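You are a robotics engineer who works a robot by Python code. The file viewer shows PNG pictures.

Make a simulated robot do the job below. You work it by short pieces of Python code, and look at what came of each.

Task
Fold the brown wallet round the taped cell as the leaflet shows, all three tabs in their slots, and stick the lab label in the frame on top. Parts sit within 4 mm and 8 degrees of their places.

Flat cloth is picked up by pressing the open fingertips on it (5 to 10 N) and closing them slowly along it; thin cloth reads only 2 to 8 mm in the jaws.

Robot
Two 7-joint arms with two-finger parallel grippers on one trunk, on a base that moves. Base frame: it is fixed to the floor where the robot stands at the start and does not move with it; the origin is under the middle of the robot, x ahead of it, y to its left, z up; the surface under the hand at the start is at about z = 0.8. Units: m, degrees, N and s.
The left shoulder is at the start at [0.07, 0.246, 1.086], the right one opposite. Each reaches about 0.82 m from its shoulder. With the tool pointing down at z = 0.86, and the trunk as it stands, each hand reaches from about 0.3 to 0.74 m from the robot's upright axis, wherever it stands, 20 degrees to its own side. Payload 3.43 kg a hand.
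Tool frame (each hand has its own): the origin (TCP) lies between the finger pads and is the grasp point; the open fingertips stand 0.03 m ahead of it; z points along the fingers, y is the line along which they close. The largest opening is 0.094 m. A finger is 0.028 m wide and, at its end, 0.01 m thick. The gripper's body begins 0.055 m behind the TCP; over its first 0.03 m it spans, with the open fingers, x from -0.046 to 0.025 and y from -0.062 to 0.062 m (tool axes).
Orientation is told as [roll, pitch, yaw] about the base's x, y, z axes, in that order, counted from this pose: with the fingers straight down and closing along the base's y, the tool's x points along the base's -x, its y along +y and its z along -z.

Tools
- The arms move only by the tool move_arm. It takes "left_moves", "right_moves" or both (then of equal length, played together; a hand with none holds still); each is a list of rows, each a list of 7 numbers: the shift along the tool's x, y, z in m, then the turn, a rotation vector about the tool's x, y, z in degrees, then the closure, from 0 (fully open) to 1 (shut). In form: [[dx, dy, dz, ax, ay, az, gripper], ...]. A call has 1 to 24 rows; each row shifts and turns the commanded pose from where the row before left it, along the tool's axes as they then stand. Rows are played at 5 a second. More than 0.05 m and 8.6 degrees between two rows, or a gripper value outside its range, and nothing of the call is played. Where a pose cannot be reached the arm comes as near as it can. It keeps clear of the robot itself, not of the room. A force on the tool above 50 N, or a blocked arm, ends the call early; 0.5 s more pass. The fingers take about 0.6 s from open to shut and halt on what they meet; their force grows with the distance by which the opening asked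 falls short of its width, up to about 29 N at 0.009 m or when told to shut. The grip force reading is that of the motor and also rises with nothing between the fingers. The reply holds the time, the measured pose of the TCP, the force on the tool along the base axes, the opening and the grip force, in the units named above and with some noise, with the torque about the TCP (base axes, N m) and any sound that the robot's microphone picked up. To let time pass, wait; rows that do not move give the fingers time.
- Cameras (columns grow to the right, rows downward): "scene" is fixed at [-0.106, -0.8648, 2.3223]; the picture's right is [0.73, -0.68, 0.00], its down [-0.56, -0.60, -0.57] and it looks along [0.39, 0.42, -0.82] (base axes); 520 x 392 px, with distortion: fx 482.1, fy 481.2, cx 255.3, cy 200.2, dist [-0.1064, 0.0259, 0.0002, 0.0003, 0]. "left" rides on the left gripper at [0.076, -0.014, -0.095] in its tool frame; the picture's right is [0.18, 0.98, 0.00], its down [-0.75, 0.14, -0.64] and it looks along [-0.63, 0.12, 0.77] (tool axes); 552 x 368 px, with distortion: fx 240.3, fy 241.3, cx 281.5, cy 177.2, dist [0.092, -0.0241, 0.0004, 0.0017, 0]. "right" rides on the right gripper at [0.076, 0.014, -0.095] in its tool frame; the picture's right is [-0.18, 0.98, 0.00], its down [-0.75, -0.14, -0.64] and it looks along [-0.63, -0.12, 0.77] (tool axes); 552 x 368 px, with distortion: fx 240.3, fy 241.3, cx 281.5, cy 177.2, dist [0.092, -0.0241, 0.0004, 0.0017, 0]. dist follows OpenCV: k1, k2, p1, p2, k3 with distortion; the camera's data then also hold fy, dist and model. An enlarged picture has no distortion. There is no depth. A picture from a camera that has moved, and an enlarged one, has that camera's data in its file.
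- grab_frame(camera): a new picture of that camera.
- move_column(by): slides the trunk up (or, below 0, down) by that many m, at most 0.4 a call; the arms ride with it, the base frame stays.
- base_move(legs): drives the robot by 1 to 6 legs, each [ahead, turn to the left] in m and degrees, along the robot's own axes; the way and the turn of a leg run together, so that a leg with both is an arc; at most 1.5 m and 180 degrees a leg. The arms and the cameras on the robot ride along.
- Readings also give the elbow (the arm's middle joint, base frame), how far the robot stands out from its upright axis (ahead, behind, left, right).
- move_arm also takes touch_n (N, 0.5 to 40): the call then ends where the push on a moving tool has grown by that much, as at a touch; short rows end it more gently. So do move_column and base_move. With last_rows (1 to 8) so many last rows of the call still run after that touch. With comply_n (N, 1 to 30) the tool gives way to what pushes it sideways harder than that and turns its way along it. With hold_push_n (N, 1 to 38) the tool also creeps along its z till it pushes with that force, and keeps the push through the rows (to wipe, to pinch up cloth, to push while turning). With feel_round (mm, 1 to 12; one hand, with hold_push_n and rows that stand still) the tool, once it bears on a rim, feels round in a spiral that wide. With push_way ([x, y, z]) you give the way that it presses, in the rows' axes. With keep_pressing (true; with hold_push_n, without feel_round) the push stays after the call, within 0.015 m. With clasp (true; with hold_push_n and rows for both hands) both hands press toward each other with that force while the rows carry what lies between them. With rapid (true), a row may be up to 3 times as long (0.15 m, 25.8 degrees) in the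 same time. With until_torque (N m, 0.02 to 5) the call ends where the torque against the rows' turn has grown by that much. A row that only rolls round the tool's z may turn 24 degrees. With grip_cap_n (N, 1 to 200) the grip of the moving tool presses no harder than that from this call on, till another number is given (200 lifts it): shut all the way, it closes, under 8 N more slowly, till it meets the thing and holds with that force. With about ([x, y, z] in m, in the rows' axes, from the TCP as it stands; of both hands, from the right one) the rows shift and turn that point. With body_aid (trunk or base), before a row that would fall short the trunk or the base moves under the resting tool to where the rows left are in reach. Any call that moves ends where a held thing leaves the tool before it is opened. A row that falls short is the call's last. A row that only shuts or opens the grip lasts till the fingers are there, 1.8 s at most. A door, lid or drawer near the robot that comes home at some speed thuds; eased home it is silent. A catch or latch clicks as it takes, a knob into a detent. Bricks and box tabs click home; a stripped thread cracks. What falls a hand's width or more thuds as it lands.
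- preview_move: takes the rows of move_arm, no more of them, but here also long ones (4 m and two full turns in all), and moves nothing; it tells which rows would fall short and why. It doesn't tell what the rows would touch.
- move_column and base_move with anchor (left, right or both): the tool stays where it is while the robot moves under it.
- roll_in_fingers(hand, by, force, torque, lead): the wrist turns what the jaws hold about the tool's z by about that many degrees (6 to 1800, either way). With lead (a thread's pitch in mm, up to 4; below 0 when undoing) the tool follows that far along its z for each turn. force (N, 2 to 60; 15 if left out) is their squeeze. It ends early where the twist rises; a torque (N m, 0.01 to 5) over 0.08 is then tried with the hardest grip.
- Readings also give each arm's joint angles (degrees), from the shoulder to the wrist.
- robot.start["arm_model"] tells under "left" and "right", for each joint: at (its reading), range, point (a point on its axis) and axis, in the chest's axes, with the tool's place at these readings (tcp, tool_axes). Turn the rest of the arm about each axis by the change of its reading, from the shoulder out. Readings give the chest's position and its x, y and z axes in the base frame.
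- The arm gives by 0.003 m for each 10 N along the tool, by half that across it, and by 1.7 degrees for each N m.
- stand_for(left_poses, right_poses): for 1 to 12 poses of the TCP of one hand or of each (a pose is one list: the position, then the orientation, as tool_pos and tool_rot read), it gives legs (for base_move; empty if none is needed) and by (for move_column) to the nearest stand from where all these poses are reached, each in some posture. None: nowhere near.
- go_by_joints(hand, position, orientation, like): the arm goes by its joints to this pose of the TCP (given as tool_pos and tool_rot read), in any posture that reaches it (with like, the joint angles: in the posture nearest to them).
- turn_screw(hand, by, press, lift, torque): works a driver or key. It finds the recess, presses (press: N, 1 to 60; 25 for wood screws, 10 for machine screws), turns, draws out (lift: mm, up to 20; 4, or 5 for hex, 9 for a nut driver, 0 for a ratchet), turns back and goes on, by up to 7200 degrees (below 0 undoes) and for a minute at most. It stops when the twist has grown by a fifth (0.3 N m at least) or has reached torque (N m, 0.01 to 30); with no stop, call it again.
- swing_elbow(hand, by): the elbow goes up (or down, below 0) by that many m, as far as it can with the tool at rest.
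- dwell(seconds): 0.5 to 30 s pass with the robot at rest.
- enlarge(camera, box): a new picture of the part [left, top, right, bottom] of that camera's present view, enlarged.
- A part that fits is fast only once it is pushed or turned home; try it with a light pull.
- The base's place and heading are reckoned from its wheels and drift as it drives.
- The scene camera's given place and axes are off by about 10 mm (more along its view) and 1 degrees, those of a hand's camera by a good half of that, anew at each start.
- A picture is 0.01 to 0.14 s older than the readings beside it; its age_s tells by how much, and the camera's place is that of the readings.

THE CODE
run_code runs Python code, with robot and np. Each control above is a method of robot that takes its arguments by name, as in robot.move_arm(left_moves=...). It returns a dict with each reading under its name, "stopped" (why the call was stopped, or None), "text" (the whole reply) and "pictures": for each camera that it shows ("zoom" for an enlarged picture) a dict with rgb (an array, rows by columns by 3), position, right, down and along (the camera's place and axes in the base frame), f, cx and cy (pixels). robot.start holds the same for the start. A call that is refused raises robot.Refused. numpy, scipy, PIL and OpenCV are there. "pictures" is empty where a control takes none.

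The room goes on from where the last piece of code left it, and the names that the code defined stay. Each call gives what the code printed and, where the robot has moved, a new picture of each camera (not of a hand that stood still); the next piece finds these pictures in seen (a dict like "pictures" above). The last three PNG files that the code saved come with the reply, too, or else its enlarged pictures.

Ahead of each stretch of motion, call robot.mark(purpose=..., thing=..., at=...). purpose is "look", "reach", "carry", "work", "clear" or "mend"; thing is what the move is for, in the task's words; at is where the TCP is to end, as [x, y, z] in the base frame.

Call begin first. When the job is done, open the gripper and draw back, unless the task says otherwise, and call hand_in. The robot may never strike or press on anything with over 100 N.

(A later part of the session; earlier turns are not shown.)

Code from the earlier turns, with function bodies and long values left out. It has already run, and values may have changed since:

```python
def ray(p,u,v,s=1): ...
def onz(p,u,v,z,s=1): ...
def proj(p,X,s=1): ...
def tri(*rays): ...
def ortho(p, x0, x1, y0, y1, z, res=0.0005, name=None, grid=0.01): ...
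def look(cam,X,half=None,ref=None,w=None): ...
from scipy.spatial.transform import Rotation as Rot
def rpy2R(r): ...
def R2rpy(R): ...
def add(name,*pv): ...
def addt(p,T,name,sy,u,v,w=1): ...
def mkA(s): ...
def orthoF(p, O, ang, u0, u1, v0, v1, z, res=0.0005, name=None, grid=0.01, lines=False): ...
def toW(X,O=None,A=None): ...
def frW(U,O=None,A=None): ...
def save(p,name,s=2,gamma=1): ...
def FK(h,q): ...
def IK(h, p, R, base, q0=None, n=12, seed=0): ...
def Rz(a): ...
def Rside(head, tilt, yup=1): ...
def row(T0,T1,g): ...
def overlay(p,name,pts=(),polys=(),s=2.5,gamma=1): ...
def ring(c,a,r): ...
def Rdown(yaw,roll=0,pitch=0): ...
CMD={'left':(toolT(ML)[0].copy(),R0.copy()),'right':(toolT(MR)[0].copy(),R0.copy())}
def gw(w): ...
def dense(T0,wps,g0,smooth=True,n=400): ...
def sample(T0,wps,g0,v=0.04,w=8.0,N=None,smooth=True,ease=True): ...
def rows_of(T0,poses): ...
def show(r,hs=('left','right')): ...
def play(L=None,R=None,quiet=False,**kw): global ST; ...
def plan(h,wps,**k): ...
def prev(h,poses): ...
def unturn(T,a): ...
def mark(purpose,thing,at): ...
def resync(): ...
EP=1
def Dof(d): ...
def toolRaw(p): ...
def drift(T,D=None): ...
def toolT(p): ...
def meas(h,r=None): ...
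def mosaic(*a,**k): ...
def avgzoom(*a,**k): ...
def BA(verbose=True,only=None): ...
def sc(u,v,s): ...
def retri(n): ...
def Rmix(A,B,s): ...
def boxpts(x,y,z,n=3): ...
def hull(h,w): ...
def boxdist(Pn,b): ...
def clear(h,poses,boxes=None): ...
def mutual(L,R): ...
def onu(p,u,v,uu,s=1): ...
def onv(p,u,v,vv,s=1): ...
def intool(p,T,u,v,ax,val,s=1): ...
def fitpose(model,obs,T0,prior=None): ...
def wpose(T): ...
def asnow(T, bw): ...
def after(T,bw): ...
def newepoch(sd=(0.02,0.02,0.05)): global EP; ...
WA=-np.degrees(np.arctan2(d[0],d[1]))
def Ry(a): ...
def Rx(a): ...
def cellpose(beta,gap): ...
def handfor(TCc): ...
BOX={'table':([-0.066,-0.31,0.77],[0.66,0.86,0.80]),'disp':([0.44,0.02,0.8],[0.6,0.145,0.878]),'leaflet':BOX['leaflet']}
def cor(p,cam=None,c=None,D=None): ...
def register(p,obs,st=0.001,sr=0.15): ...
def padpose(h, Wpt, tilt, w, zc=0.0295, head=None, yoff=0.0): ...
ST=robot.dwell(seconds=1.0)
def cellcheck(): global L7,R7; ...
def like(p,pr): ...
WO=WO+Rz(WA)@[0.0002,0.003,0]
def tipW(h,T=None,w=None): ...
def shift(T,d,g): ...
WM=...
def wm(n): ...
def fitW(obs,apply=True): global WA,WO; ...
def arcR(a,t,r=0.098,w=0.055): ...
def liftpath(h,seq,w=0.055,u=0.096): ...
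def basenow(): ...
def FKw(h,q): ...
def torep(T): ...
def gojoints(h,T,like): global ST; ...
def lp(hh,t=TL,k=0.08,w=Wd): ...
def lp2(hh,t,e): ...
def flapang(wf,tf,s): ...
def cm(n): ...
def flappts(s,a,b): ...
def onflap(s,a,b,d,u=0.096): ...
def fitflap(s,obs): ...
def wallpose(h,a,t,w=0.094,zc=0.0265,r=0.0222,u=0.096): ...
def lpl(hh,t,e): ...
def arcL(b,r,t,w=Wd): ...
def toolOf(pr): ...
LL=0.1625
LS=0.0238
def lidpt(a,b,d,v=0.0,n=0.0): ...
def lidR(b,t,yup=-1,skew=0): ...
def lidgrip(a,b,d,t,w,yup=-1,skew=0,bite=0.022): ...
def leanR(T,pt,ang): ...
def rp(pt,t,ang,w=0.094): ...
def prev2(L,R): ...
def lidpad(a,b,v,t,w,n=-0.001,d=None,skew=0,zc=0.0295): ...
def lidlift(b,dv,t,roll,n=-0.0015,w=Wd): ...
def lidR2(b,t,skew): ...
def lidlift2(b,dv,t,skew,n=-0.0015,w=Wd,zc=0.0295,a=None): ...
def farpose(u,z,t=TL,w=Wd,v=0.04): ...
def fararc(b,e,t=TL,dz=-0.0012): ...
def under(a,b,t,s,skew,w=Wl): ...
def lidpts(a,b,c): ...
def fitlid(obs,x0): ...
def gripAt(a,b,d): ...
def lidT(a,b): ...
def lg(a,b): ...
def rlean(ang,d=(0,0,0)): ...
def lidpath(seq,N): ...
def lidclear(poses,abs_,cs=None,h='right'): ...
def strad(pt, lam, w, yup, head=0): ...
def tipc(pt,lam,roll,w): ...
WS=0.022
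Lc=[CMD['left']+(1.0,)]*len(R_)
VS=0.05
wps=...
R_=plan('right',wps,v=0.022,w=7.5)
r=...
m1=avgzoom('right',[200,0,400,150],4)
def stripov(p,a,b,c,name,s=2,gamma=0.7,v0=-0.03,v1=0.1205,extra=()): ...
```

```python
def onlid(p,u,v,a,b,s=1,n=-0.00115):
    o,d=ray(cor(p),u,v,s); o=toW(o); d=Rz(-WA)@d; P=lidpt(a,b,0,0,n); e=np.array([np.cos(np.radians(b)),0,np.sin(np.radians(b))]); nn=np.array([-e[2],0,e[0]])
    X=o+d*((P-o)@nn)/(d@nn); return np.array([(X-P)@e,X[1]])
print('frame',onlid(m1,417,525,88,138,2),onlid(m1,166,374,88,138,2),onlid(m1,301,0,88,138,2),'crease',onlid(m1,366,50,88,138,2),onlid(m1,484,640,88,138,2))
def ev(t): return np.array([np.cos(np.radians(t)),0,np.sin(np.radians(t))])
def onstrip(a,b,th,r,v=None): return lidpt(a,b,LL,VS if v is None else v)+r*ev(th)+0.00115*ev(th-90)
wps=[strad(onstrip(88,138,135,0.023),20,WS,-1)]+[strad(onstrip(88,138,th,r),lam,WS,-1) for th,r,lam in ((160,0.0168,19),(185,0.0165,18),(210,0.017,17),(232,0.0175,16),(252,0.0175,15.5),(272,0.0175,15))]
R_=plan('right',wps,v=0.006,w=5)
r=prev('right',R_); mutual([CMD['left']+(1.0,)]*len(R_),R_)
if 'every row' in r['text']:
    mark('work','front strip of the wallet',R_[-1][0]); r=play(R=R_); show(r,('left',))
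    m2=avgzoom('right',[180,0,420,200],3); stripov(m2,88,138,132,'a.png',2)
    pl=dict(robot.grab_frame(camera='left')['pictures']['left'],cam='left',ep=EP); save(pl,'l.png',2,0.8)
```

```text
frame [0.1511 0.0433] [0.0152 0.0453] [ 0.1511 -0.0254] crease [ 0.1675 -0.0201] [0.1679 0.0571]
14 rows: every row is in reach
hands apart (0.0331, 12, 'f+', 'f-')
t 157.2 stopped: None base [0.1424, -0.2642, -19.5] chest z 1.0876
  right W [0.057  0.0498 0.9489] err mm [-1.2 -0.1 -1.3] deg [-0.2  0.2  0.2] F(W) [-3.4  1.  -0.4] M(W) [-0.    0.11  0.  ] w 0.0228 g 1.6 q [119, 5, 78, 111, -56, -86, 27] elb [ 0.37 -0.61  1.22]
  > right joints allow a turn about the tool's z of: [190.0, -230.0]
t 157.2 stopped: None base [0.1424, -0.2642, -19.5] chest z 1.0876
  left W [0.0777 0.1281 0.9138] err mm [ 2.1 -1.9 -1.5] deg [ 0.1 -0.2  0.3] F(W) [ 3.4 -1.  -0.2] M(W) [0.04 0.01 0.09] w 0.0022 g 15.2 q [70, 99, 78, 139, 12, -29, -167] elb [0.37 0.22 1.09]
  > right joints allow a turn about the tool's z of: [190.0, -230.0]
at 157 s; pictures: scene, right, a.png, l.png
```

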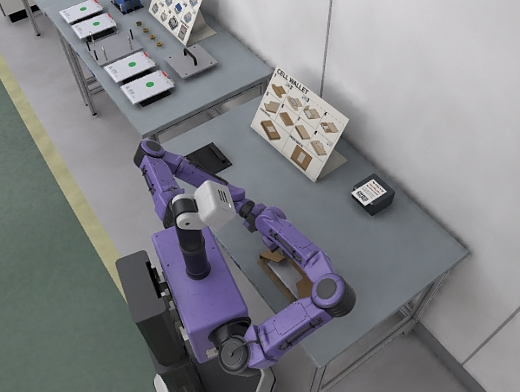

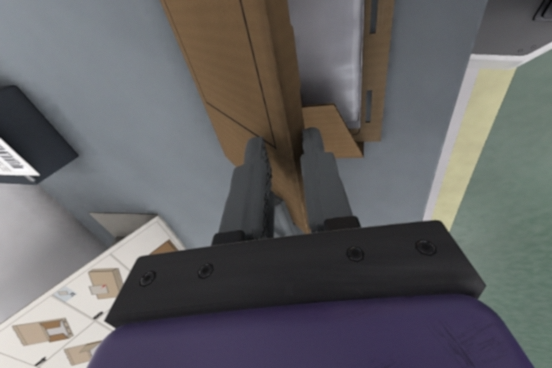

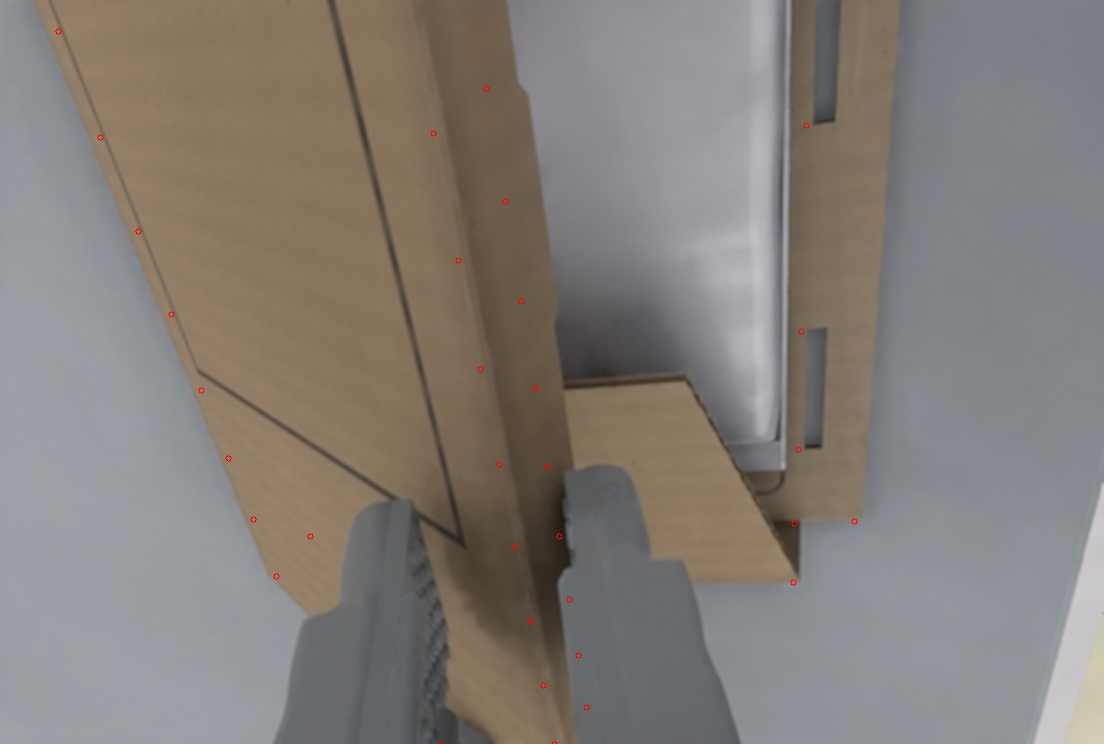

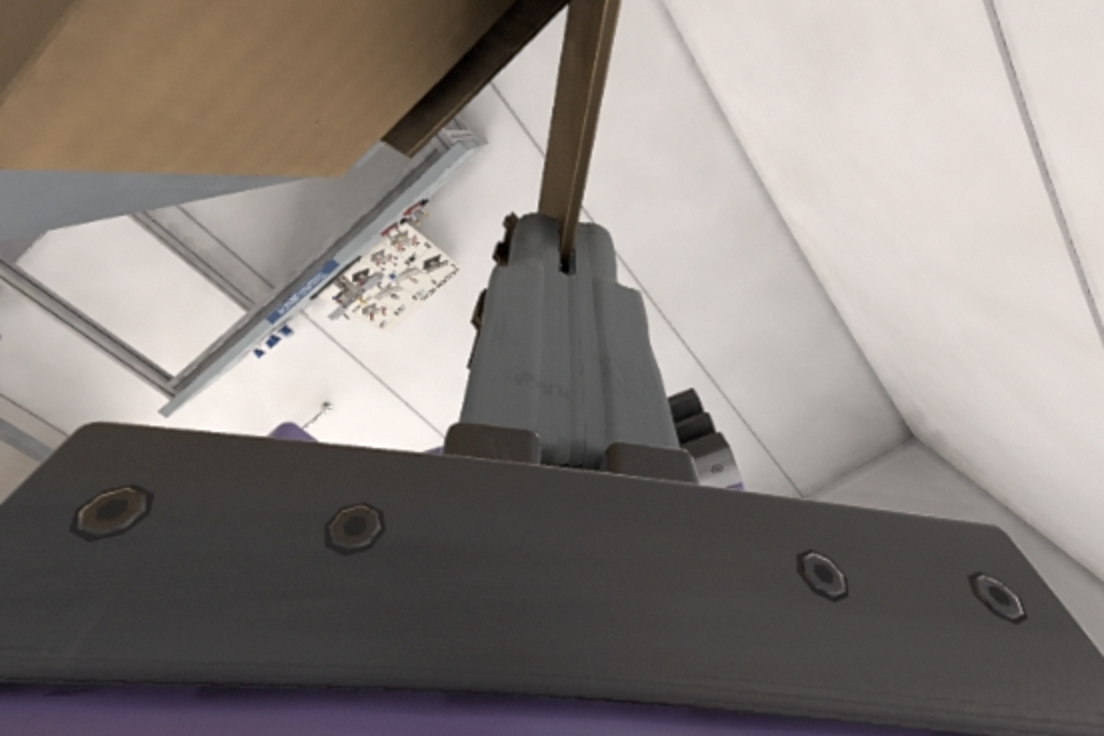

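```python
def lineplane(p,uv1,uv2,s):
    q=cor(p); o,d1=ray(q,*uv1,s); _,d2=ray(q,*uv2,s); n=Rz(-WA)@np.cross(d1,d2); return toW(o),n/np.linalg.norm(n)
def tri2(obs):
    A=np.zeros((3,3));b=np.zeros(3)
    for p,u,v,s in obs:
        o,d=ray(cor(p),u,v,s); d=d/np.linalg.norm(d); M=np.eye(3)-np.outer(d,d); A+=M;b+=M@o
    X=np.linalg.solve(A,b); return toW(X),[(proj(cor(p),X,s)[0]-[u,v]).round(1) for p,u,v,s in obs]
print({k:v for k,v in WM.items()})
g1=register(m1,[(wm('fl'),*sc(910,576,2)),(wm('s1o'),*sc(842,488,2)),(wm('s1i'),*sc(841,344,2)),(wm('s2l'),*sc(842,104,2))])
g2=register(m2,[(wm('fl'),*sc(864,519,2)),(wm('s1o'),*sc(805,448,2)),(wm('s1i'),*sc(807,329,2)),(wm('s2l'),*sc(814,124,2))])
for a,b in ((m1,m2),(g1,g2)):
    print('frame corner',tri2([(a,417,525,2),(b,465,547,2)]))
for p in (m1,g1): print('tab ends',onv(cor(p),483,108,-0.0125,2),onv(cor(p),526,367,0.0125,2),'frame c',onv(cor(p),417,525,0.041,2))
for p in (m2,g2): print('tab ends',onv(cor(p),528,97,-0.0125,2),onv(cor(p),558,303,0.0125,2),'roots',onv(cor(p),519,84,-0.015,2),onv(cor(p),556,328,0.015,2),'frame c',onv(cor(p),465,547,0.041,2))
T=meas('left'); P0=lidpt(88,138,0)
for x,z in ((0.014,0.03),(-0.014,0.03),(0.014,0.005),(-0.014,0.005)):
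    X=toW(T[0]+T[1]@[x,0,z]); print('left finger d,v,n',((X-P0)@ev(138)).round(4),X[1].round(4),((X-P0)@ev(228)).round(4))
T=meas('right'); print([toW(T[0]+T[1]@[0,s*0.0114,0.03]) for s in (1,-1)], lidpt(88,138,LL))
```

```text
{'fl': [0, 0.1202], 'fr': [0, -0.1202], 'ln': [0.0163, 0.1205], 'rn': [0.0163, -0.1205], 'bl': [0.1747, 0.121], 'br': [0.1747, -0.121], 'ltf': [0.0414, 0.2212], 'ltb': [0.1492, 0.2212], 'rtf': [0.0414, -0.2212], 'rtb': [0.1492, -0.2212], 'lwf': [0.0163, 0.1415], 'rwf': [0.0163, -0.1415], 'lidl': [0.3873, 0.1205], 'lidr': [0.3873, -0.1205], 's1o': [0.0158, 0.0966], 's1i': [0.0158, 0.0634], 's3i': [0.0158, -0.0634], 's3o': [0.0158, -0.0966], 's2l': [0.0158, 0.0166], 's2r': [0.0158, -0.0166]}
reg [0.2 0.3 0.5] [ 0.07 -0.04 -0.08] [-1.   0.6 -0.3 -0.   0.4  0.4  0.3 -0.7]
reg [1.2 0.1 0.3] [ 0.01 -0.09 -0.09] [-1.6  0.3 -0.2  0.   0.5  0.4  0.  -0.6]
frame corner (array([0.0681, 0.0459, 0.924 ]), [array([-2.6,  1.7]), array([ 2.4, -1.5])])
frame corner (array([0.0711, 0.0486, 0.9201]), [array([-4. ,  2.5]), array([ 3.7, -2.4])])
tab ends [ 0.0399 -0.0125  0.9397] [0.0344 0.0125 0.9535] frame c [0.0627 0.041  0.934 ]
tab ends [ 0.0392 -0.0125  0.9432] [0.0344 0.0125 0.9554] frame c [0.0627 0.041  0.9356]
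tab ends [ 0.0538 -0.0125  0.8988] [0.0507 0.0125 0.9105] roots [ 0.0535 -0.015   0.9041] [0.0508 0.015  0.9137] frame c [0.0653 0.041  0.9318]
tab ends [ 0.0552 -0.0125  0.8995] [0.0521 0.0125 0.911 ] roots [ 0.0549 -0.015   0.9048] [0.0522 0.015  0.9142] frame c [0.0668 0.041  0.9322]
left finger d,v,n 0.11 0.1029 0.0013
left finger d,v,n 0.137 0.0955 0.0019
left finger d,v,n 0.1166 0.127 0.0015
left finger d,v,n 0.1436 0.1196 0.002
[array([0.0536, 0.0496, 0.917 ]), array([0.0757, 0.0497, 0.9228])] [0.0558 0.     0.9359]
at 157 s; pictures: none, as the robot has not moved
```

```python
def backpose(uwall,v,z,tilt,head=-90,roll=0,w=0.02):
    R=Rside(WA+head,tilt,-1)@Rz(roll); Rw=Rz(-WA)@R
    pts=np.vstack([hull('left',w)[k] for k in ('f+','f-')]); pts=pts[pts[:,2]>0.01]@Rw.T
    c=Rw@[0,0,0.03]
    return (frW([uwall-pts[:,0].min(),v-c[1],z-pts[:,2].min()]),R,gw(w))
TL=CMD['left']; print((Rz(-WA)@TL[1]).round(2))
out=(TL[0]-0.04*TL[1][:,2],TL[1],gw(0.016))
for tilt,roll in ((35,0),(50,0),(45,90),(45,-90),(70,0)):
    T=backpose(0.178,0.08,0.812,tilt,-90,roll,0.016); print('tilt',tilt,'roll',roll,'x',(Rz(-WA)@T[1])[:,0].round(2),toW(T[0]))
    L_=plan('left',[out,T],v=0.03,w=8); r=prev('left',L_)
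    s=IK('left',T[0],T[1],basenow(),ST['left_joint angles'],8); print([(float(o[0]),o[1].astype(int).tolist()) for o in s[:3]])
for h in ('left','right'):
  for yup in (-1,1):
    Rl=Rside(WA,0,yup); Tp=(frW([0.455,0.079,0.876])-Rl@[0,0,0.03],Rl,0.)
    Rl=Rside(WA,15,yup); Tq=(frW([0.052,0.0,0.845])-Rl@[0,0,0.03],Rl,0.)
    P=[sum(torep(T),[]) for T in (Tp,Tq)]
    r=robot.stand_for(**{h+'_poses':P}); print(h,yup,r['text'])
    s=IK(h,Tp[0],Tp[1],basenow(),ST[h+'_joint angles'],8); print([(float(o[0]),o[1].astype(int).tolist()) for o in s[:3]])
```

```text
[[ 0.73  0.66  0.2 ]
 [ 0.26 -0.   -0.97]
 [-0.63  0.75 -0.17]]
tilt 35 roll 0 x [-1.  0.  0.] [0.192  0.1046 0.844 ]
21 rows: every row is in reach
[(0.0017, [108, 65, 47, 111, -16, -36, 12]), (0.0022, [59, 71, 102, 111, 112, 48, -169]), (0.0057, [132, 13, -5, 111, -125, 62, 99])]
tilt 50 roll 0 x [-1.  0.  0.] [0.192  0.0993 0.8466]
21 rows: left hand would fall short: row 6, 7, 8, 9, 11 (row 6: joint 4 at its end (1 is at the shoulder); short by 0.001 m and 7.0 degrees; another posture of the arm reaches the last pose; with body_aid the robot looks for a place from which the rows are in reach)
[(0.0014, [81, 67, 84, 113, 95, 54, -150]), (0.0063, [138, 0, -6, 113, -123, 54, 112])]
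tilt 45 roll 90 x [-0.    0.71 -0.71] [0.196  0.1012 0.8431]
12 rows: every row is in reach
[(0.0009, [106, 64, 53, 111, -38, -40, -52]), (0.0042, [135, 7, -5, 111, -125, 55, 18])]
tilt 45 roll -90 x [-0.   -0.71  0.71] [0.196  0.1012 0.8431]
21 rows: left hand would fall short: row 14, 15, 16, 17, 18, 19, 20, 21 (row 14: joint 1, 7 at its end (1 is at the shoulder); short by 0.006 m and 4.0 degrees; another posture of the arm reaches the last pose; with body_aid the robot looks for a place from which the rows are in reach)
[(0.0013, [79, 68, 84, 111, 103, 50, -66]), (0.0032, [136, 22, 4, 111, -139, 41, -148]), (0.004, [121, 55, 33, 111, -19, -33, 110])]
tilt 70 roll 0 x [-1.  0.  0.] [0.192  0.0903 0.8463]
21 rows: left hand would fall short: row 5, 6, 7, 8, 9, 10, 11, 12, 13, 14, 15, 16, 17, 18, 19, 20, 21 (row 5: joint 4 at its end (1 is at the shoulder); short by 0.001 m and 8.0 degrees; another posture of the arm reaches the last pose; with body_aid the robot looks for a place from which the rows are in reach)
[(0.0012, [96, 56, 73, 112, 79, 69, -136]), (0.0029, [136, 27, 22, 112, -22, -33, 44]), (0.0082, [142, -15, -3, 112, -134, 46, 137])]
left -1 legs: [[0.075, 0.0]]
by: 0.1
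[(0.0023, [63, 34, 93, 83, -50, 74, -4]), (0.0026, [41, 27, 124, 83, -59, 62, -17]), (0.003, [106, 8, 24, 83, -146, -83, -95])]
left 1 legs: [[0.075, 0.0]]
by: 0.1
[(0.0019, [98, 20, 41, 83, -26, 84, -157]), (0.0074, [45, 29, 119, 83, -58, 65, 165])]
right -1 legs: [[0.0, 45.0], [0.2121, 0.0], [0.0, -45.0]]
by: 0.1
[]
right 1 legs: [[0.0, 45.0], [0.2121, 0.0], [0.0, -45.0]]
by: 0.1
[]
at 157 s; pictures: scene
```

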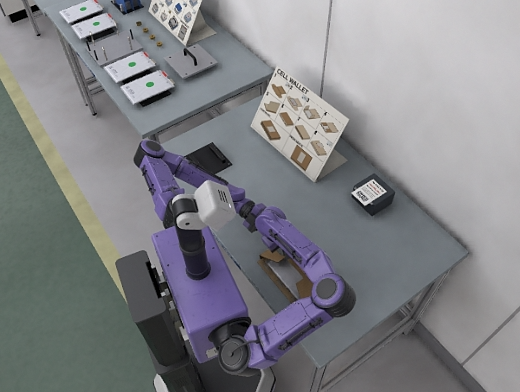

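```python
def corner(a,b,lam,w=WS,c=90,dd=0.0,dn=0.0,v=None):
    # both fingertips touch: the far one the lid's top, the near one the strip at bend c
    C=lidpt(a,b,LL,VS if v is None else v); nl=ev(b-90); ns=ev(b+c-90); y=ev(lam)
    A=np.array([nl[[0,2]],ns[[0,2]]]); x=np.linalg.solve(A,[0.00115-w*(y@nl),0.00115])
    P=C+[x[0],0,x[1]]+dd*ev(b)+dn*nl
    return strad(P,lam,w,-1)
A_=plan('right',[strad(onstrip(88,138,287,0.018),15,WS,-1)],N=2)
B_=sample(A_[-1],[strad(onstrip(88,138,258,0.0175),10,WS,-1),corner(88,138,5,c=95)],gw(WS),N=5)
R_=A_+B_; r=prev('right',R_); mutual([CMD['left']+(1.0,)]*len(R_),R_)
if 'every row' in r['text']:
    mark('work','front strip of the wallet',R_[-1][0]); r=play(R=R_); show(r,('left',))
    m3=avgzoom('right',[180,0,420,200],3); stripov(m3,88,138,92,'a.png',2)
    pl=dict(robot.grab_frame(camera='left')['pictures']['left'],cam='left',ep=EP); save(pl,'l.png',2,0.8)
```

```text
7 rows: every row is in reach
hands apart (0.0331, 3, 'f+', 'f-')
t 159.2 stopped: None base [0.1424, -0.2642, -19.5] chest z 1.0876
  right W [0.0558 0.0499 0.9554] err mm [ 1.5 -0.3 -0.2] deg [ 0.2  0.2 -0.1] F(W) [-0.3  0.6  1.3] M(W) [0.06 0.05 0.  ] w 0.0228 g 0.1 q [117, 6, 79, 105, -44, -89, 20] elb [ 0.38 -0.6   1.22]
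  > right joints allow a turn about the tool's z of: [200.0, -240.0]
t 159.2 stopped: None base [0.1424, -0.2642, -19.5] chest z 1.0876
  left W [0.0774 0.1292 0.9142] err mm [ 2.  -0.8 -1.1] deg [ 0.1 -0.2  0.2] F(W) [ 2.6  0.1 -0.7] M(W) [ 0.04 -0.05  0.18] w 0.0022 g 14.8 q [70, 99, 78, 140, 11, -29, -167] elb [0.37 0.22 1.09]
  > right joints allow a turn about the tool's z of: [200.0, -240.0]
at 159 s; pictures: scene, right, a.png, l.png
```

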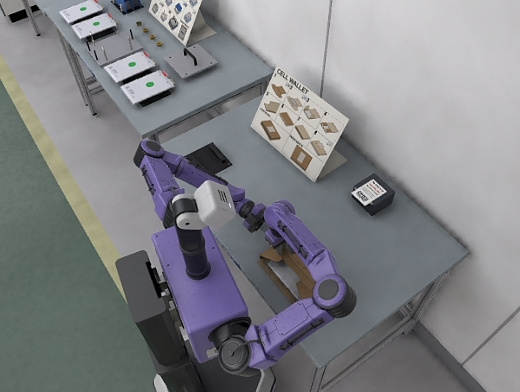

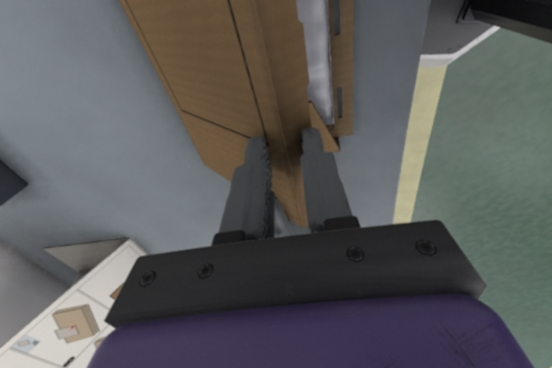

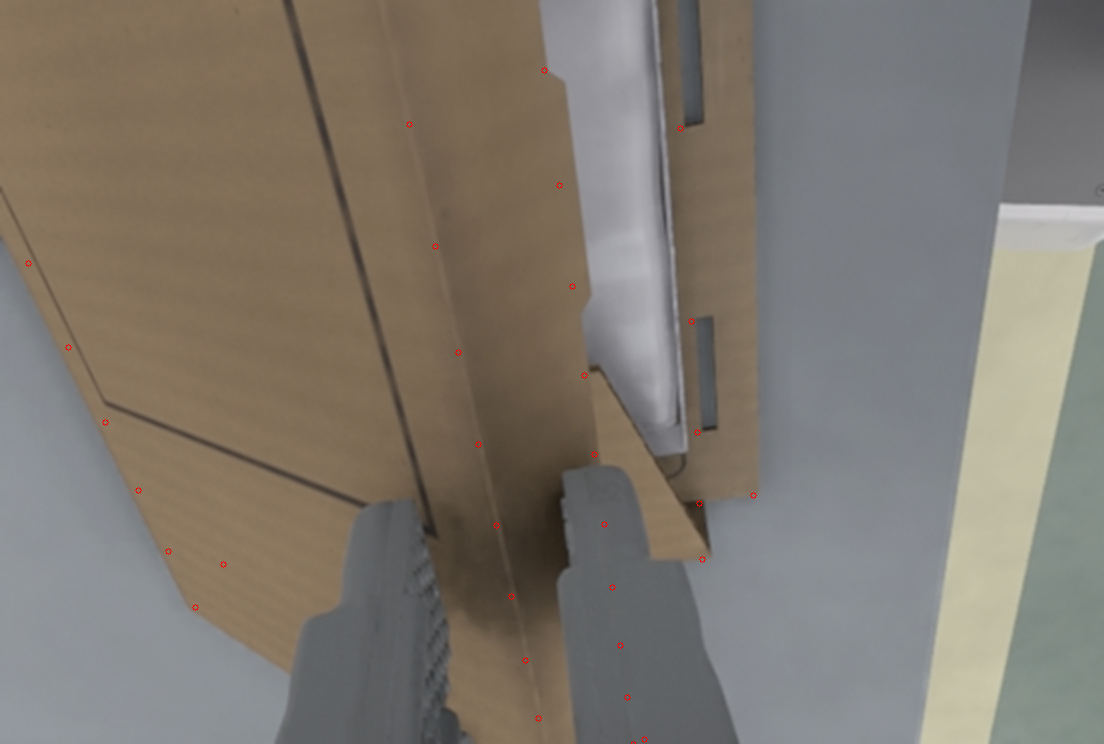

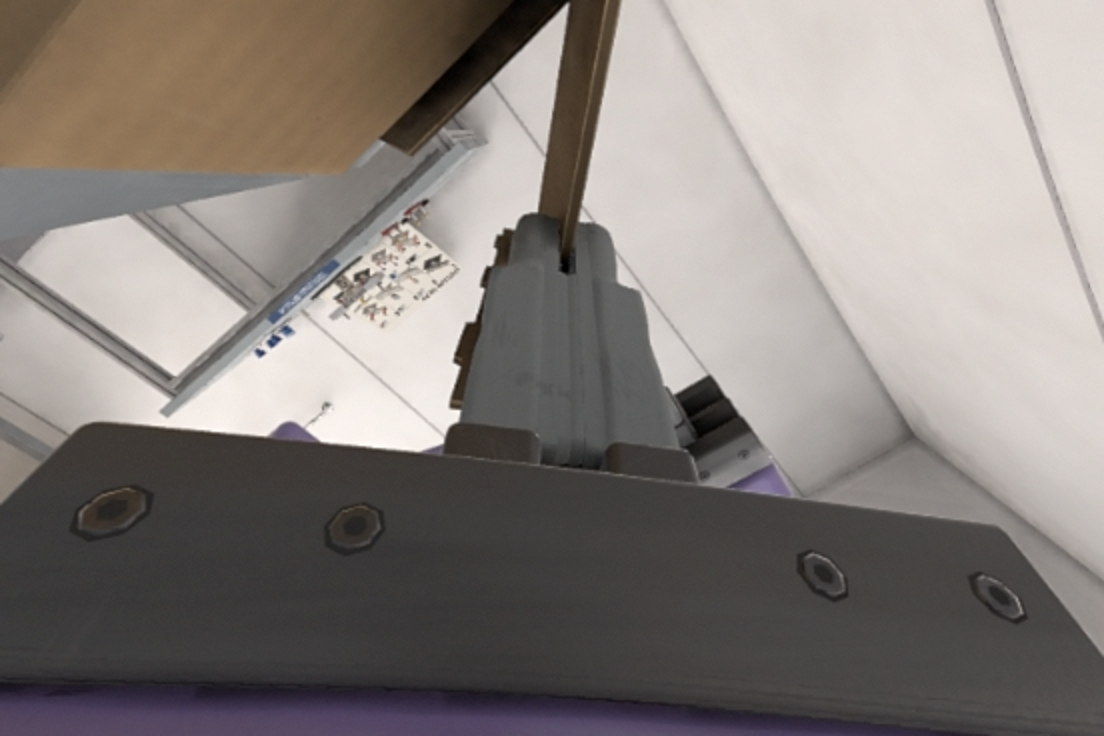

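```python
TL=CMD['left']; WL=0.018
L_=[TL+(gw(WL),)]*2+[(TL[0]-d*TL[1][:,2],TL[1],gw(WL)) for d in (0.006,0.02,0.034,0.042)]
R_=plan('right',[corner(88,138,6,c=90,dd=-0.005,dn=-0.002)],N=6)
mark('clear','lid of the wallet',L_[-1][0]); r=play(L=L_,R=R_,grip_cap_n=200)
m4=avgzoom('right',[180,0,420,200],3); stripov(m4,88,138,92,'a.png',2)
pl=dict(robot.grab_frame(camera='left')['pictures']['left'],cam='left',ep=EP); save(pl,'l.png',2,0.8)
```

```text
t 161.0 stopped: None base [0.1424, -0.2642, -19.5] chest z 1.0876
  left W [0.0662 0.1695 0.9205] err mm [-1.1 -0.6 -1.9] deg [ 0.1 -0.1 -0.4] F(W) [ 0.7 -0.6 -0.1] M(W) [ 0.03  0.03 -0.02] w 0.0183 g 0.2 q [69, 108, 79, 139, 10, -39, -160] elb [0.33 0.23 1.1 ]
  right W [0.0546 0.0509 0.9507] err mm [-0.3  1.  -0.8] deg [ 0.   0.1 -0.2] F(W) [-1.4 -0.5 -0.1] M(W) [0.04 0.03 0.06] w 0.0228 g 0.7 q [117, 5, 78, 106, -46, -89, 21] elb [ 0.38 -0.6   1.22]
  > left joints allow a turn about the tool's z of: [70.0, -360.0]
  > right joints allow a turn about the tool's z of: [200.0, -230.0]
at 161 s; pictures: scene, right, left, a.png, l.png
```

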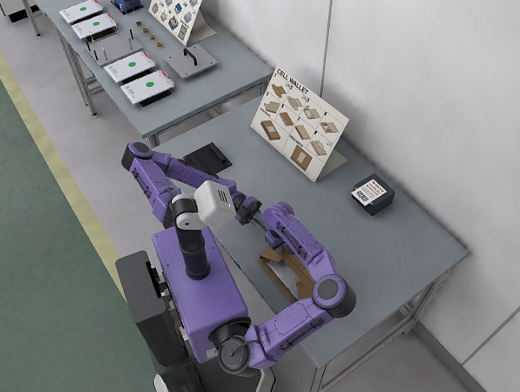

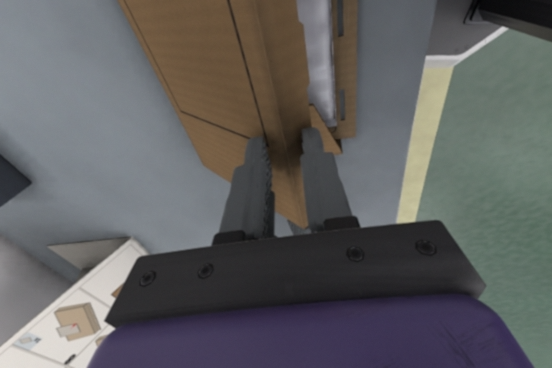

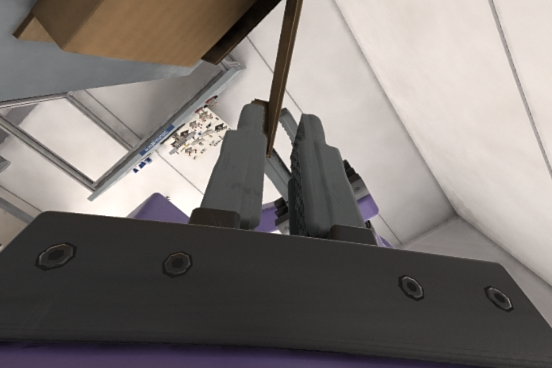

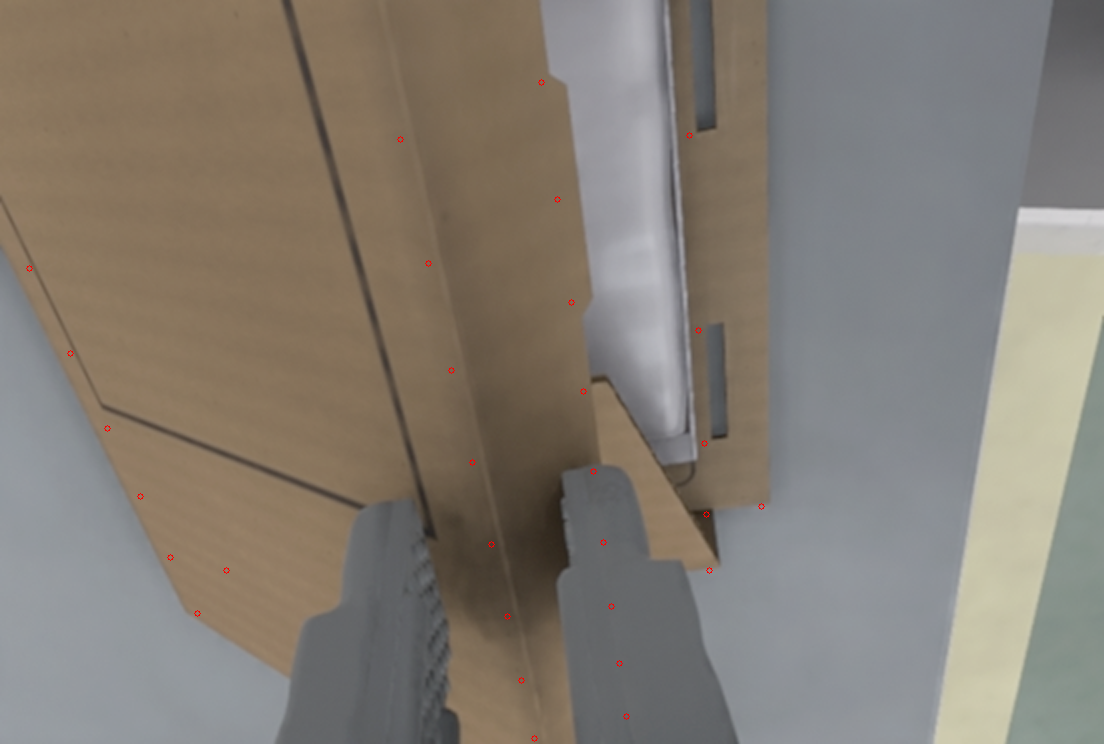

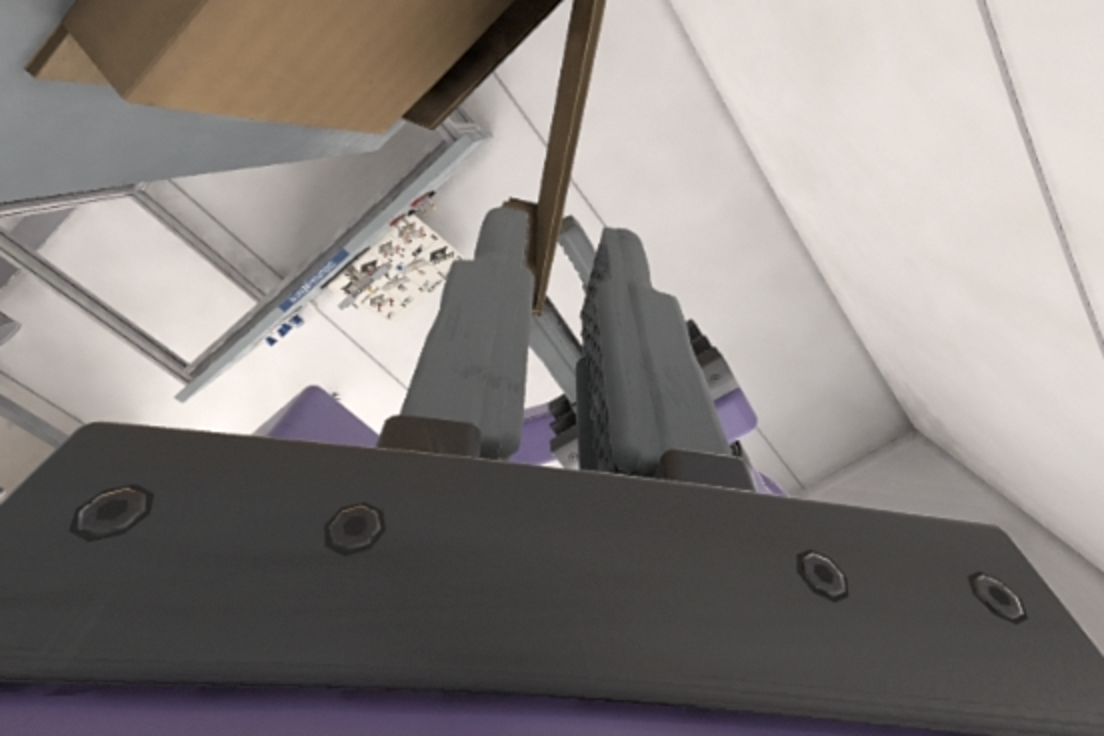

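```python
fitW([(m4,'fl',*sc(770,503,2)),(m4,'s1o',*sc(712,439,2)),(m4,'s1i',*sc(707,325,2)),(m4,'s2l',*sc(698,131,2)),(m3,'fl',*sc(760,494,2)),(m3,'s1o',*sc(702,431,2)),(m3,'s1i',*sc(696,318,2)),(m3,'s2l',*sc(685,126,2)),(m2,'fl',*sc(864,519,2)),(m2,'s1o',*sc(805,448,2)),(m2,'s1i',*sc(807,329,2)),(m2,'s2l',*sc(814,124,2))],apply=False)
WO=WO+Rz(WA)@[-0.0015,-0.0003,0]
Tb=backpose(0.183,0.07,0.813,45,-90,90,WL)
TL=CMD['left']; mid=(frW([0.165,0.172,0.885]),Rmix(TL[1],Tb[1],0.55),gw(WL)); pre=(Tb[0]+Rz(WA)@[0.012,0.035,0.018],Rmix(TL[1],Tb[1],0.9),gw(WL))
L_=plan('left',[mid,pre,Tb],N=16)
R_=plan('right',[corner(88,b,lam,dd=dd,dn=dn) for b,lam,dd,dn in ((147,13,-0.002,-0.001),(156,21,-0.001,0),(165,28.5,-0.001,0),(174,36,-0.001,0))],N=16)
ok=prev2(L_,R_); mutual(L_,R_); clear('left',L_,dict(BOX,wal=([0,-0.12,0.8],[0.178,0.125,0.83]),lid=([0.02,-0.12,0.8],[0.16,0.122,0.93]))); clear('right',R_)
```

```text
wallet moved [-1.4 -0.6  0. ] 0.4 res [-0.6  0.6 -0.4  0.7 -0.8  1.2 -1.4  0.5  0.4 -0.6  0.9 -0.4  0.7  0.
  0.7 -0.7 -0.7  0.2  0.4 -0.1  0.8  0.1 -0.2 -1.1]
16 rows: every row is in reach
hands apart (0.0743, 0, 'f+', 'f-')
table {'f+': (13.0, 15), 'f-': (13.0, 15)}
disp {}
leaflet {}
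wal {'f+': (33.0, 15), 'f-': (0.7, 15)}
lid {'f+': (16.6, 0), 'f-': (12.4, 9), 'body': (-5.0, 15), 'motor': (12.0, 15)}
table {'f+': (24.8, 15)}
disp {}
leaflet {}
at 161 s; pictures: scene
```

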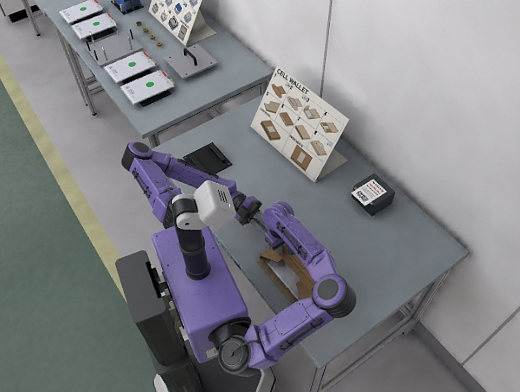

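```python
Tb=backpose(0.184,0.07,0.8145,45,-90,90,WL)
L_=plan('left',[mid,pre,Tb],N=16)
mark('work','lid of the wallet',R_[-1][0]); r=play(L=L_,R=R_)
m5=avgzoom('right',[160,0,400,200],3); stripov(m5,88,174,90,'a.png',2)
pl=dict(robot.grab_frame(camera='left')['pictures']['left'],cam='left',ep=EP); stripov(pl,88,174,90,'l.png',2)
z=robot.enlarge(camera='scene',box=[240,200,360,320])['pictures']['zoom']; save(z,'z.png',2)
```

```text
t 165.5 stopped: None base [0.1424, -0.2642, -19.5] chest z 1.0875
  left W [0.2033 0.0885 0.8463] err mm [-0.1 -2.7  0.7] deg [-0.  -0.1  0.1] F(W) [1.  0.5 1. ] M(W) [-0.01 -0.   -0.04] w 0.0183 g 0.0 q [69, 65, 97, 110, -56, -54, -35] elb [0.5  0.13 1.04]
  right W [0.0052 0.0505 0.8613] err mm [ 0.6  0.4 -0.1] deg [ 0.   0.1 -0.1] F(W) [-0.7 -0.4  0.2] M(W) [0.05 0.04 0.01] w 0.0221 g 0.3 q [124, -10, 66, 127, -88, -81, 65] elb [ 0.38 -0.53  1.23]
  > left joints allow a turn about the tool's z of: [140.0, -290.0]
  > right joints allow a turn about the tool's z of: [100.0, -230.0]
at 166 s; pictures: scene, right, left, a.png, l.png, z.png
```

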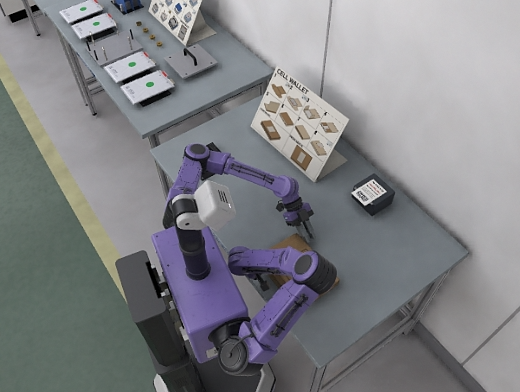

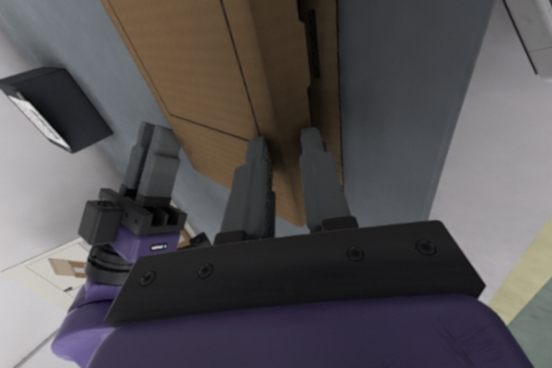

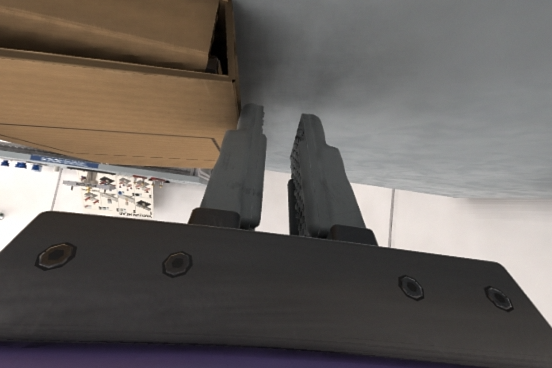

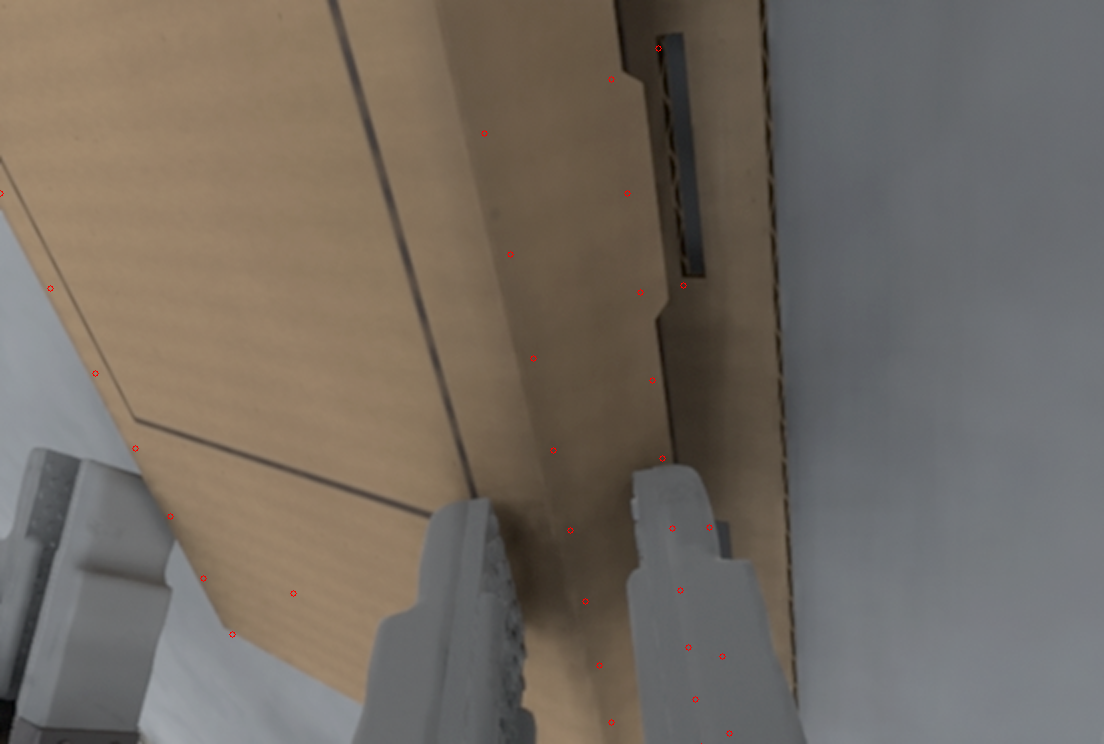

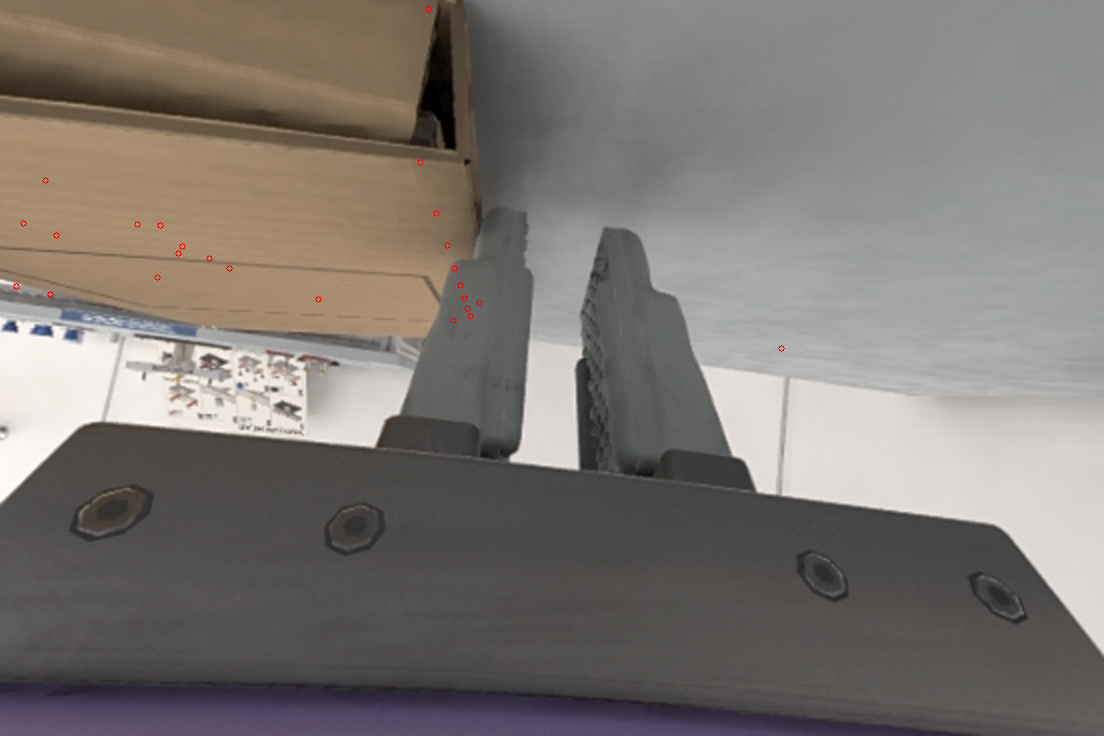

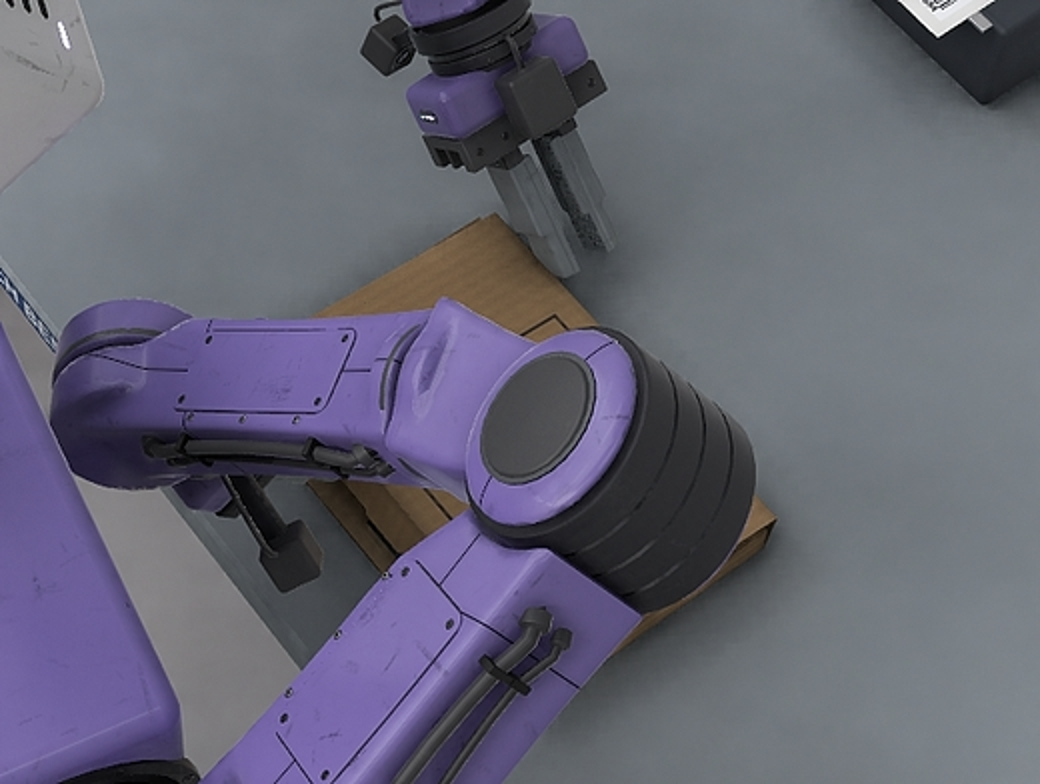

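```python
n1=avgzoom('left',[140,0,320,120],4); save(n1,'a.png',2,0.6)
z=avgzoom('scene',[305,265,345,305],4); save(z,'z.png',2,0.7)
n2=avgzoom('right',[250,0,400,100],4); save(n2,'b.png',2,0.6)
```

```text
at 166 s; pictures: a.png, z.png, b.png
```

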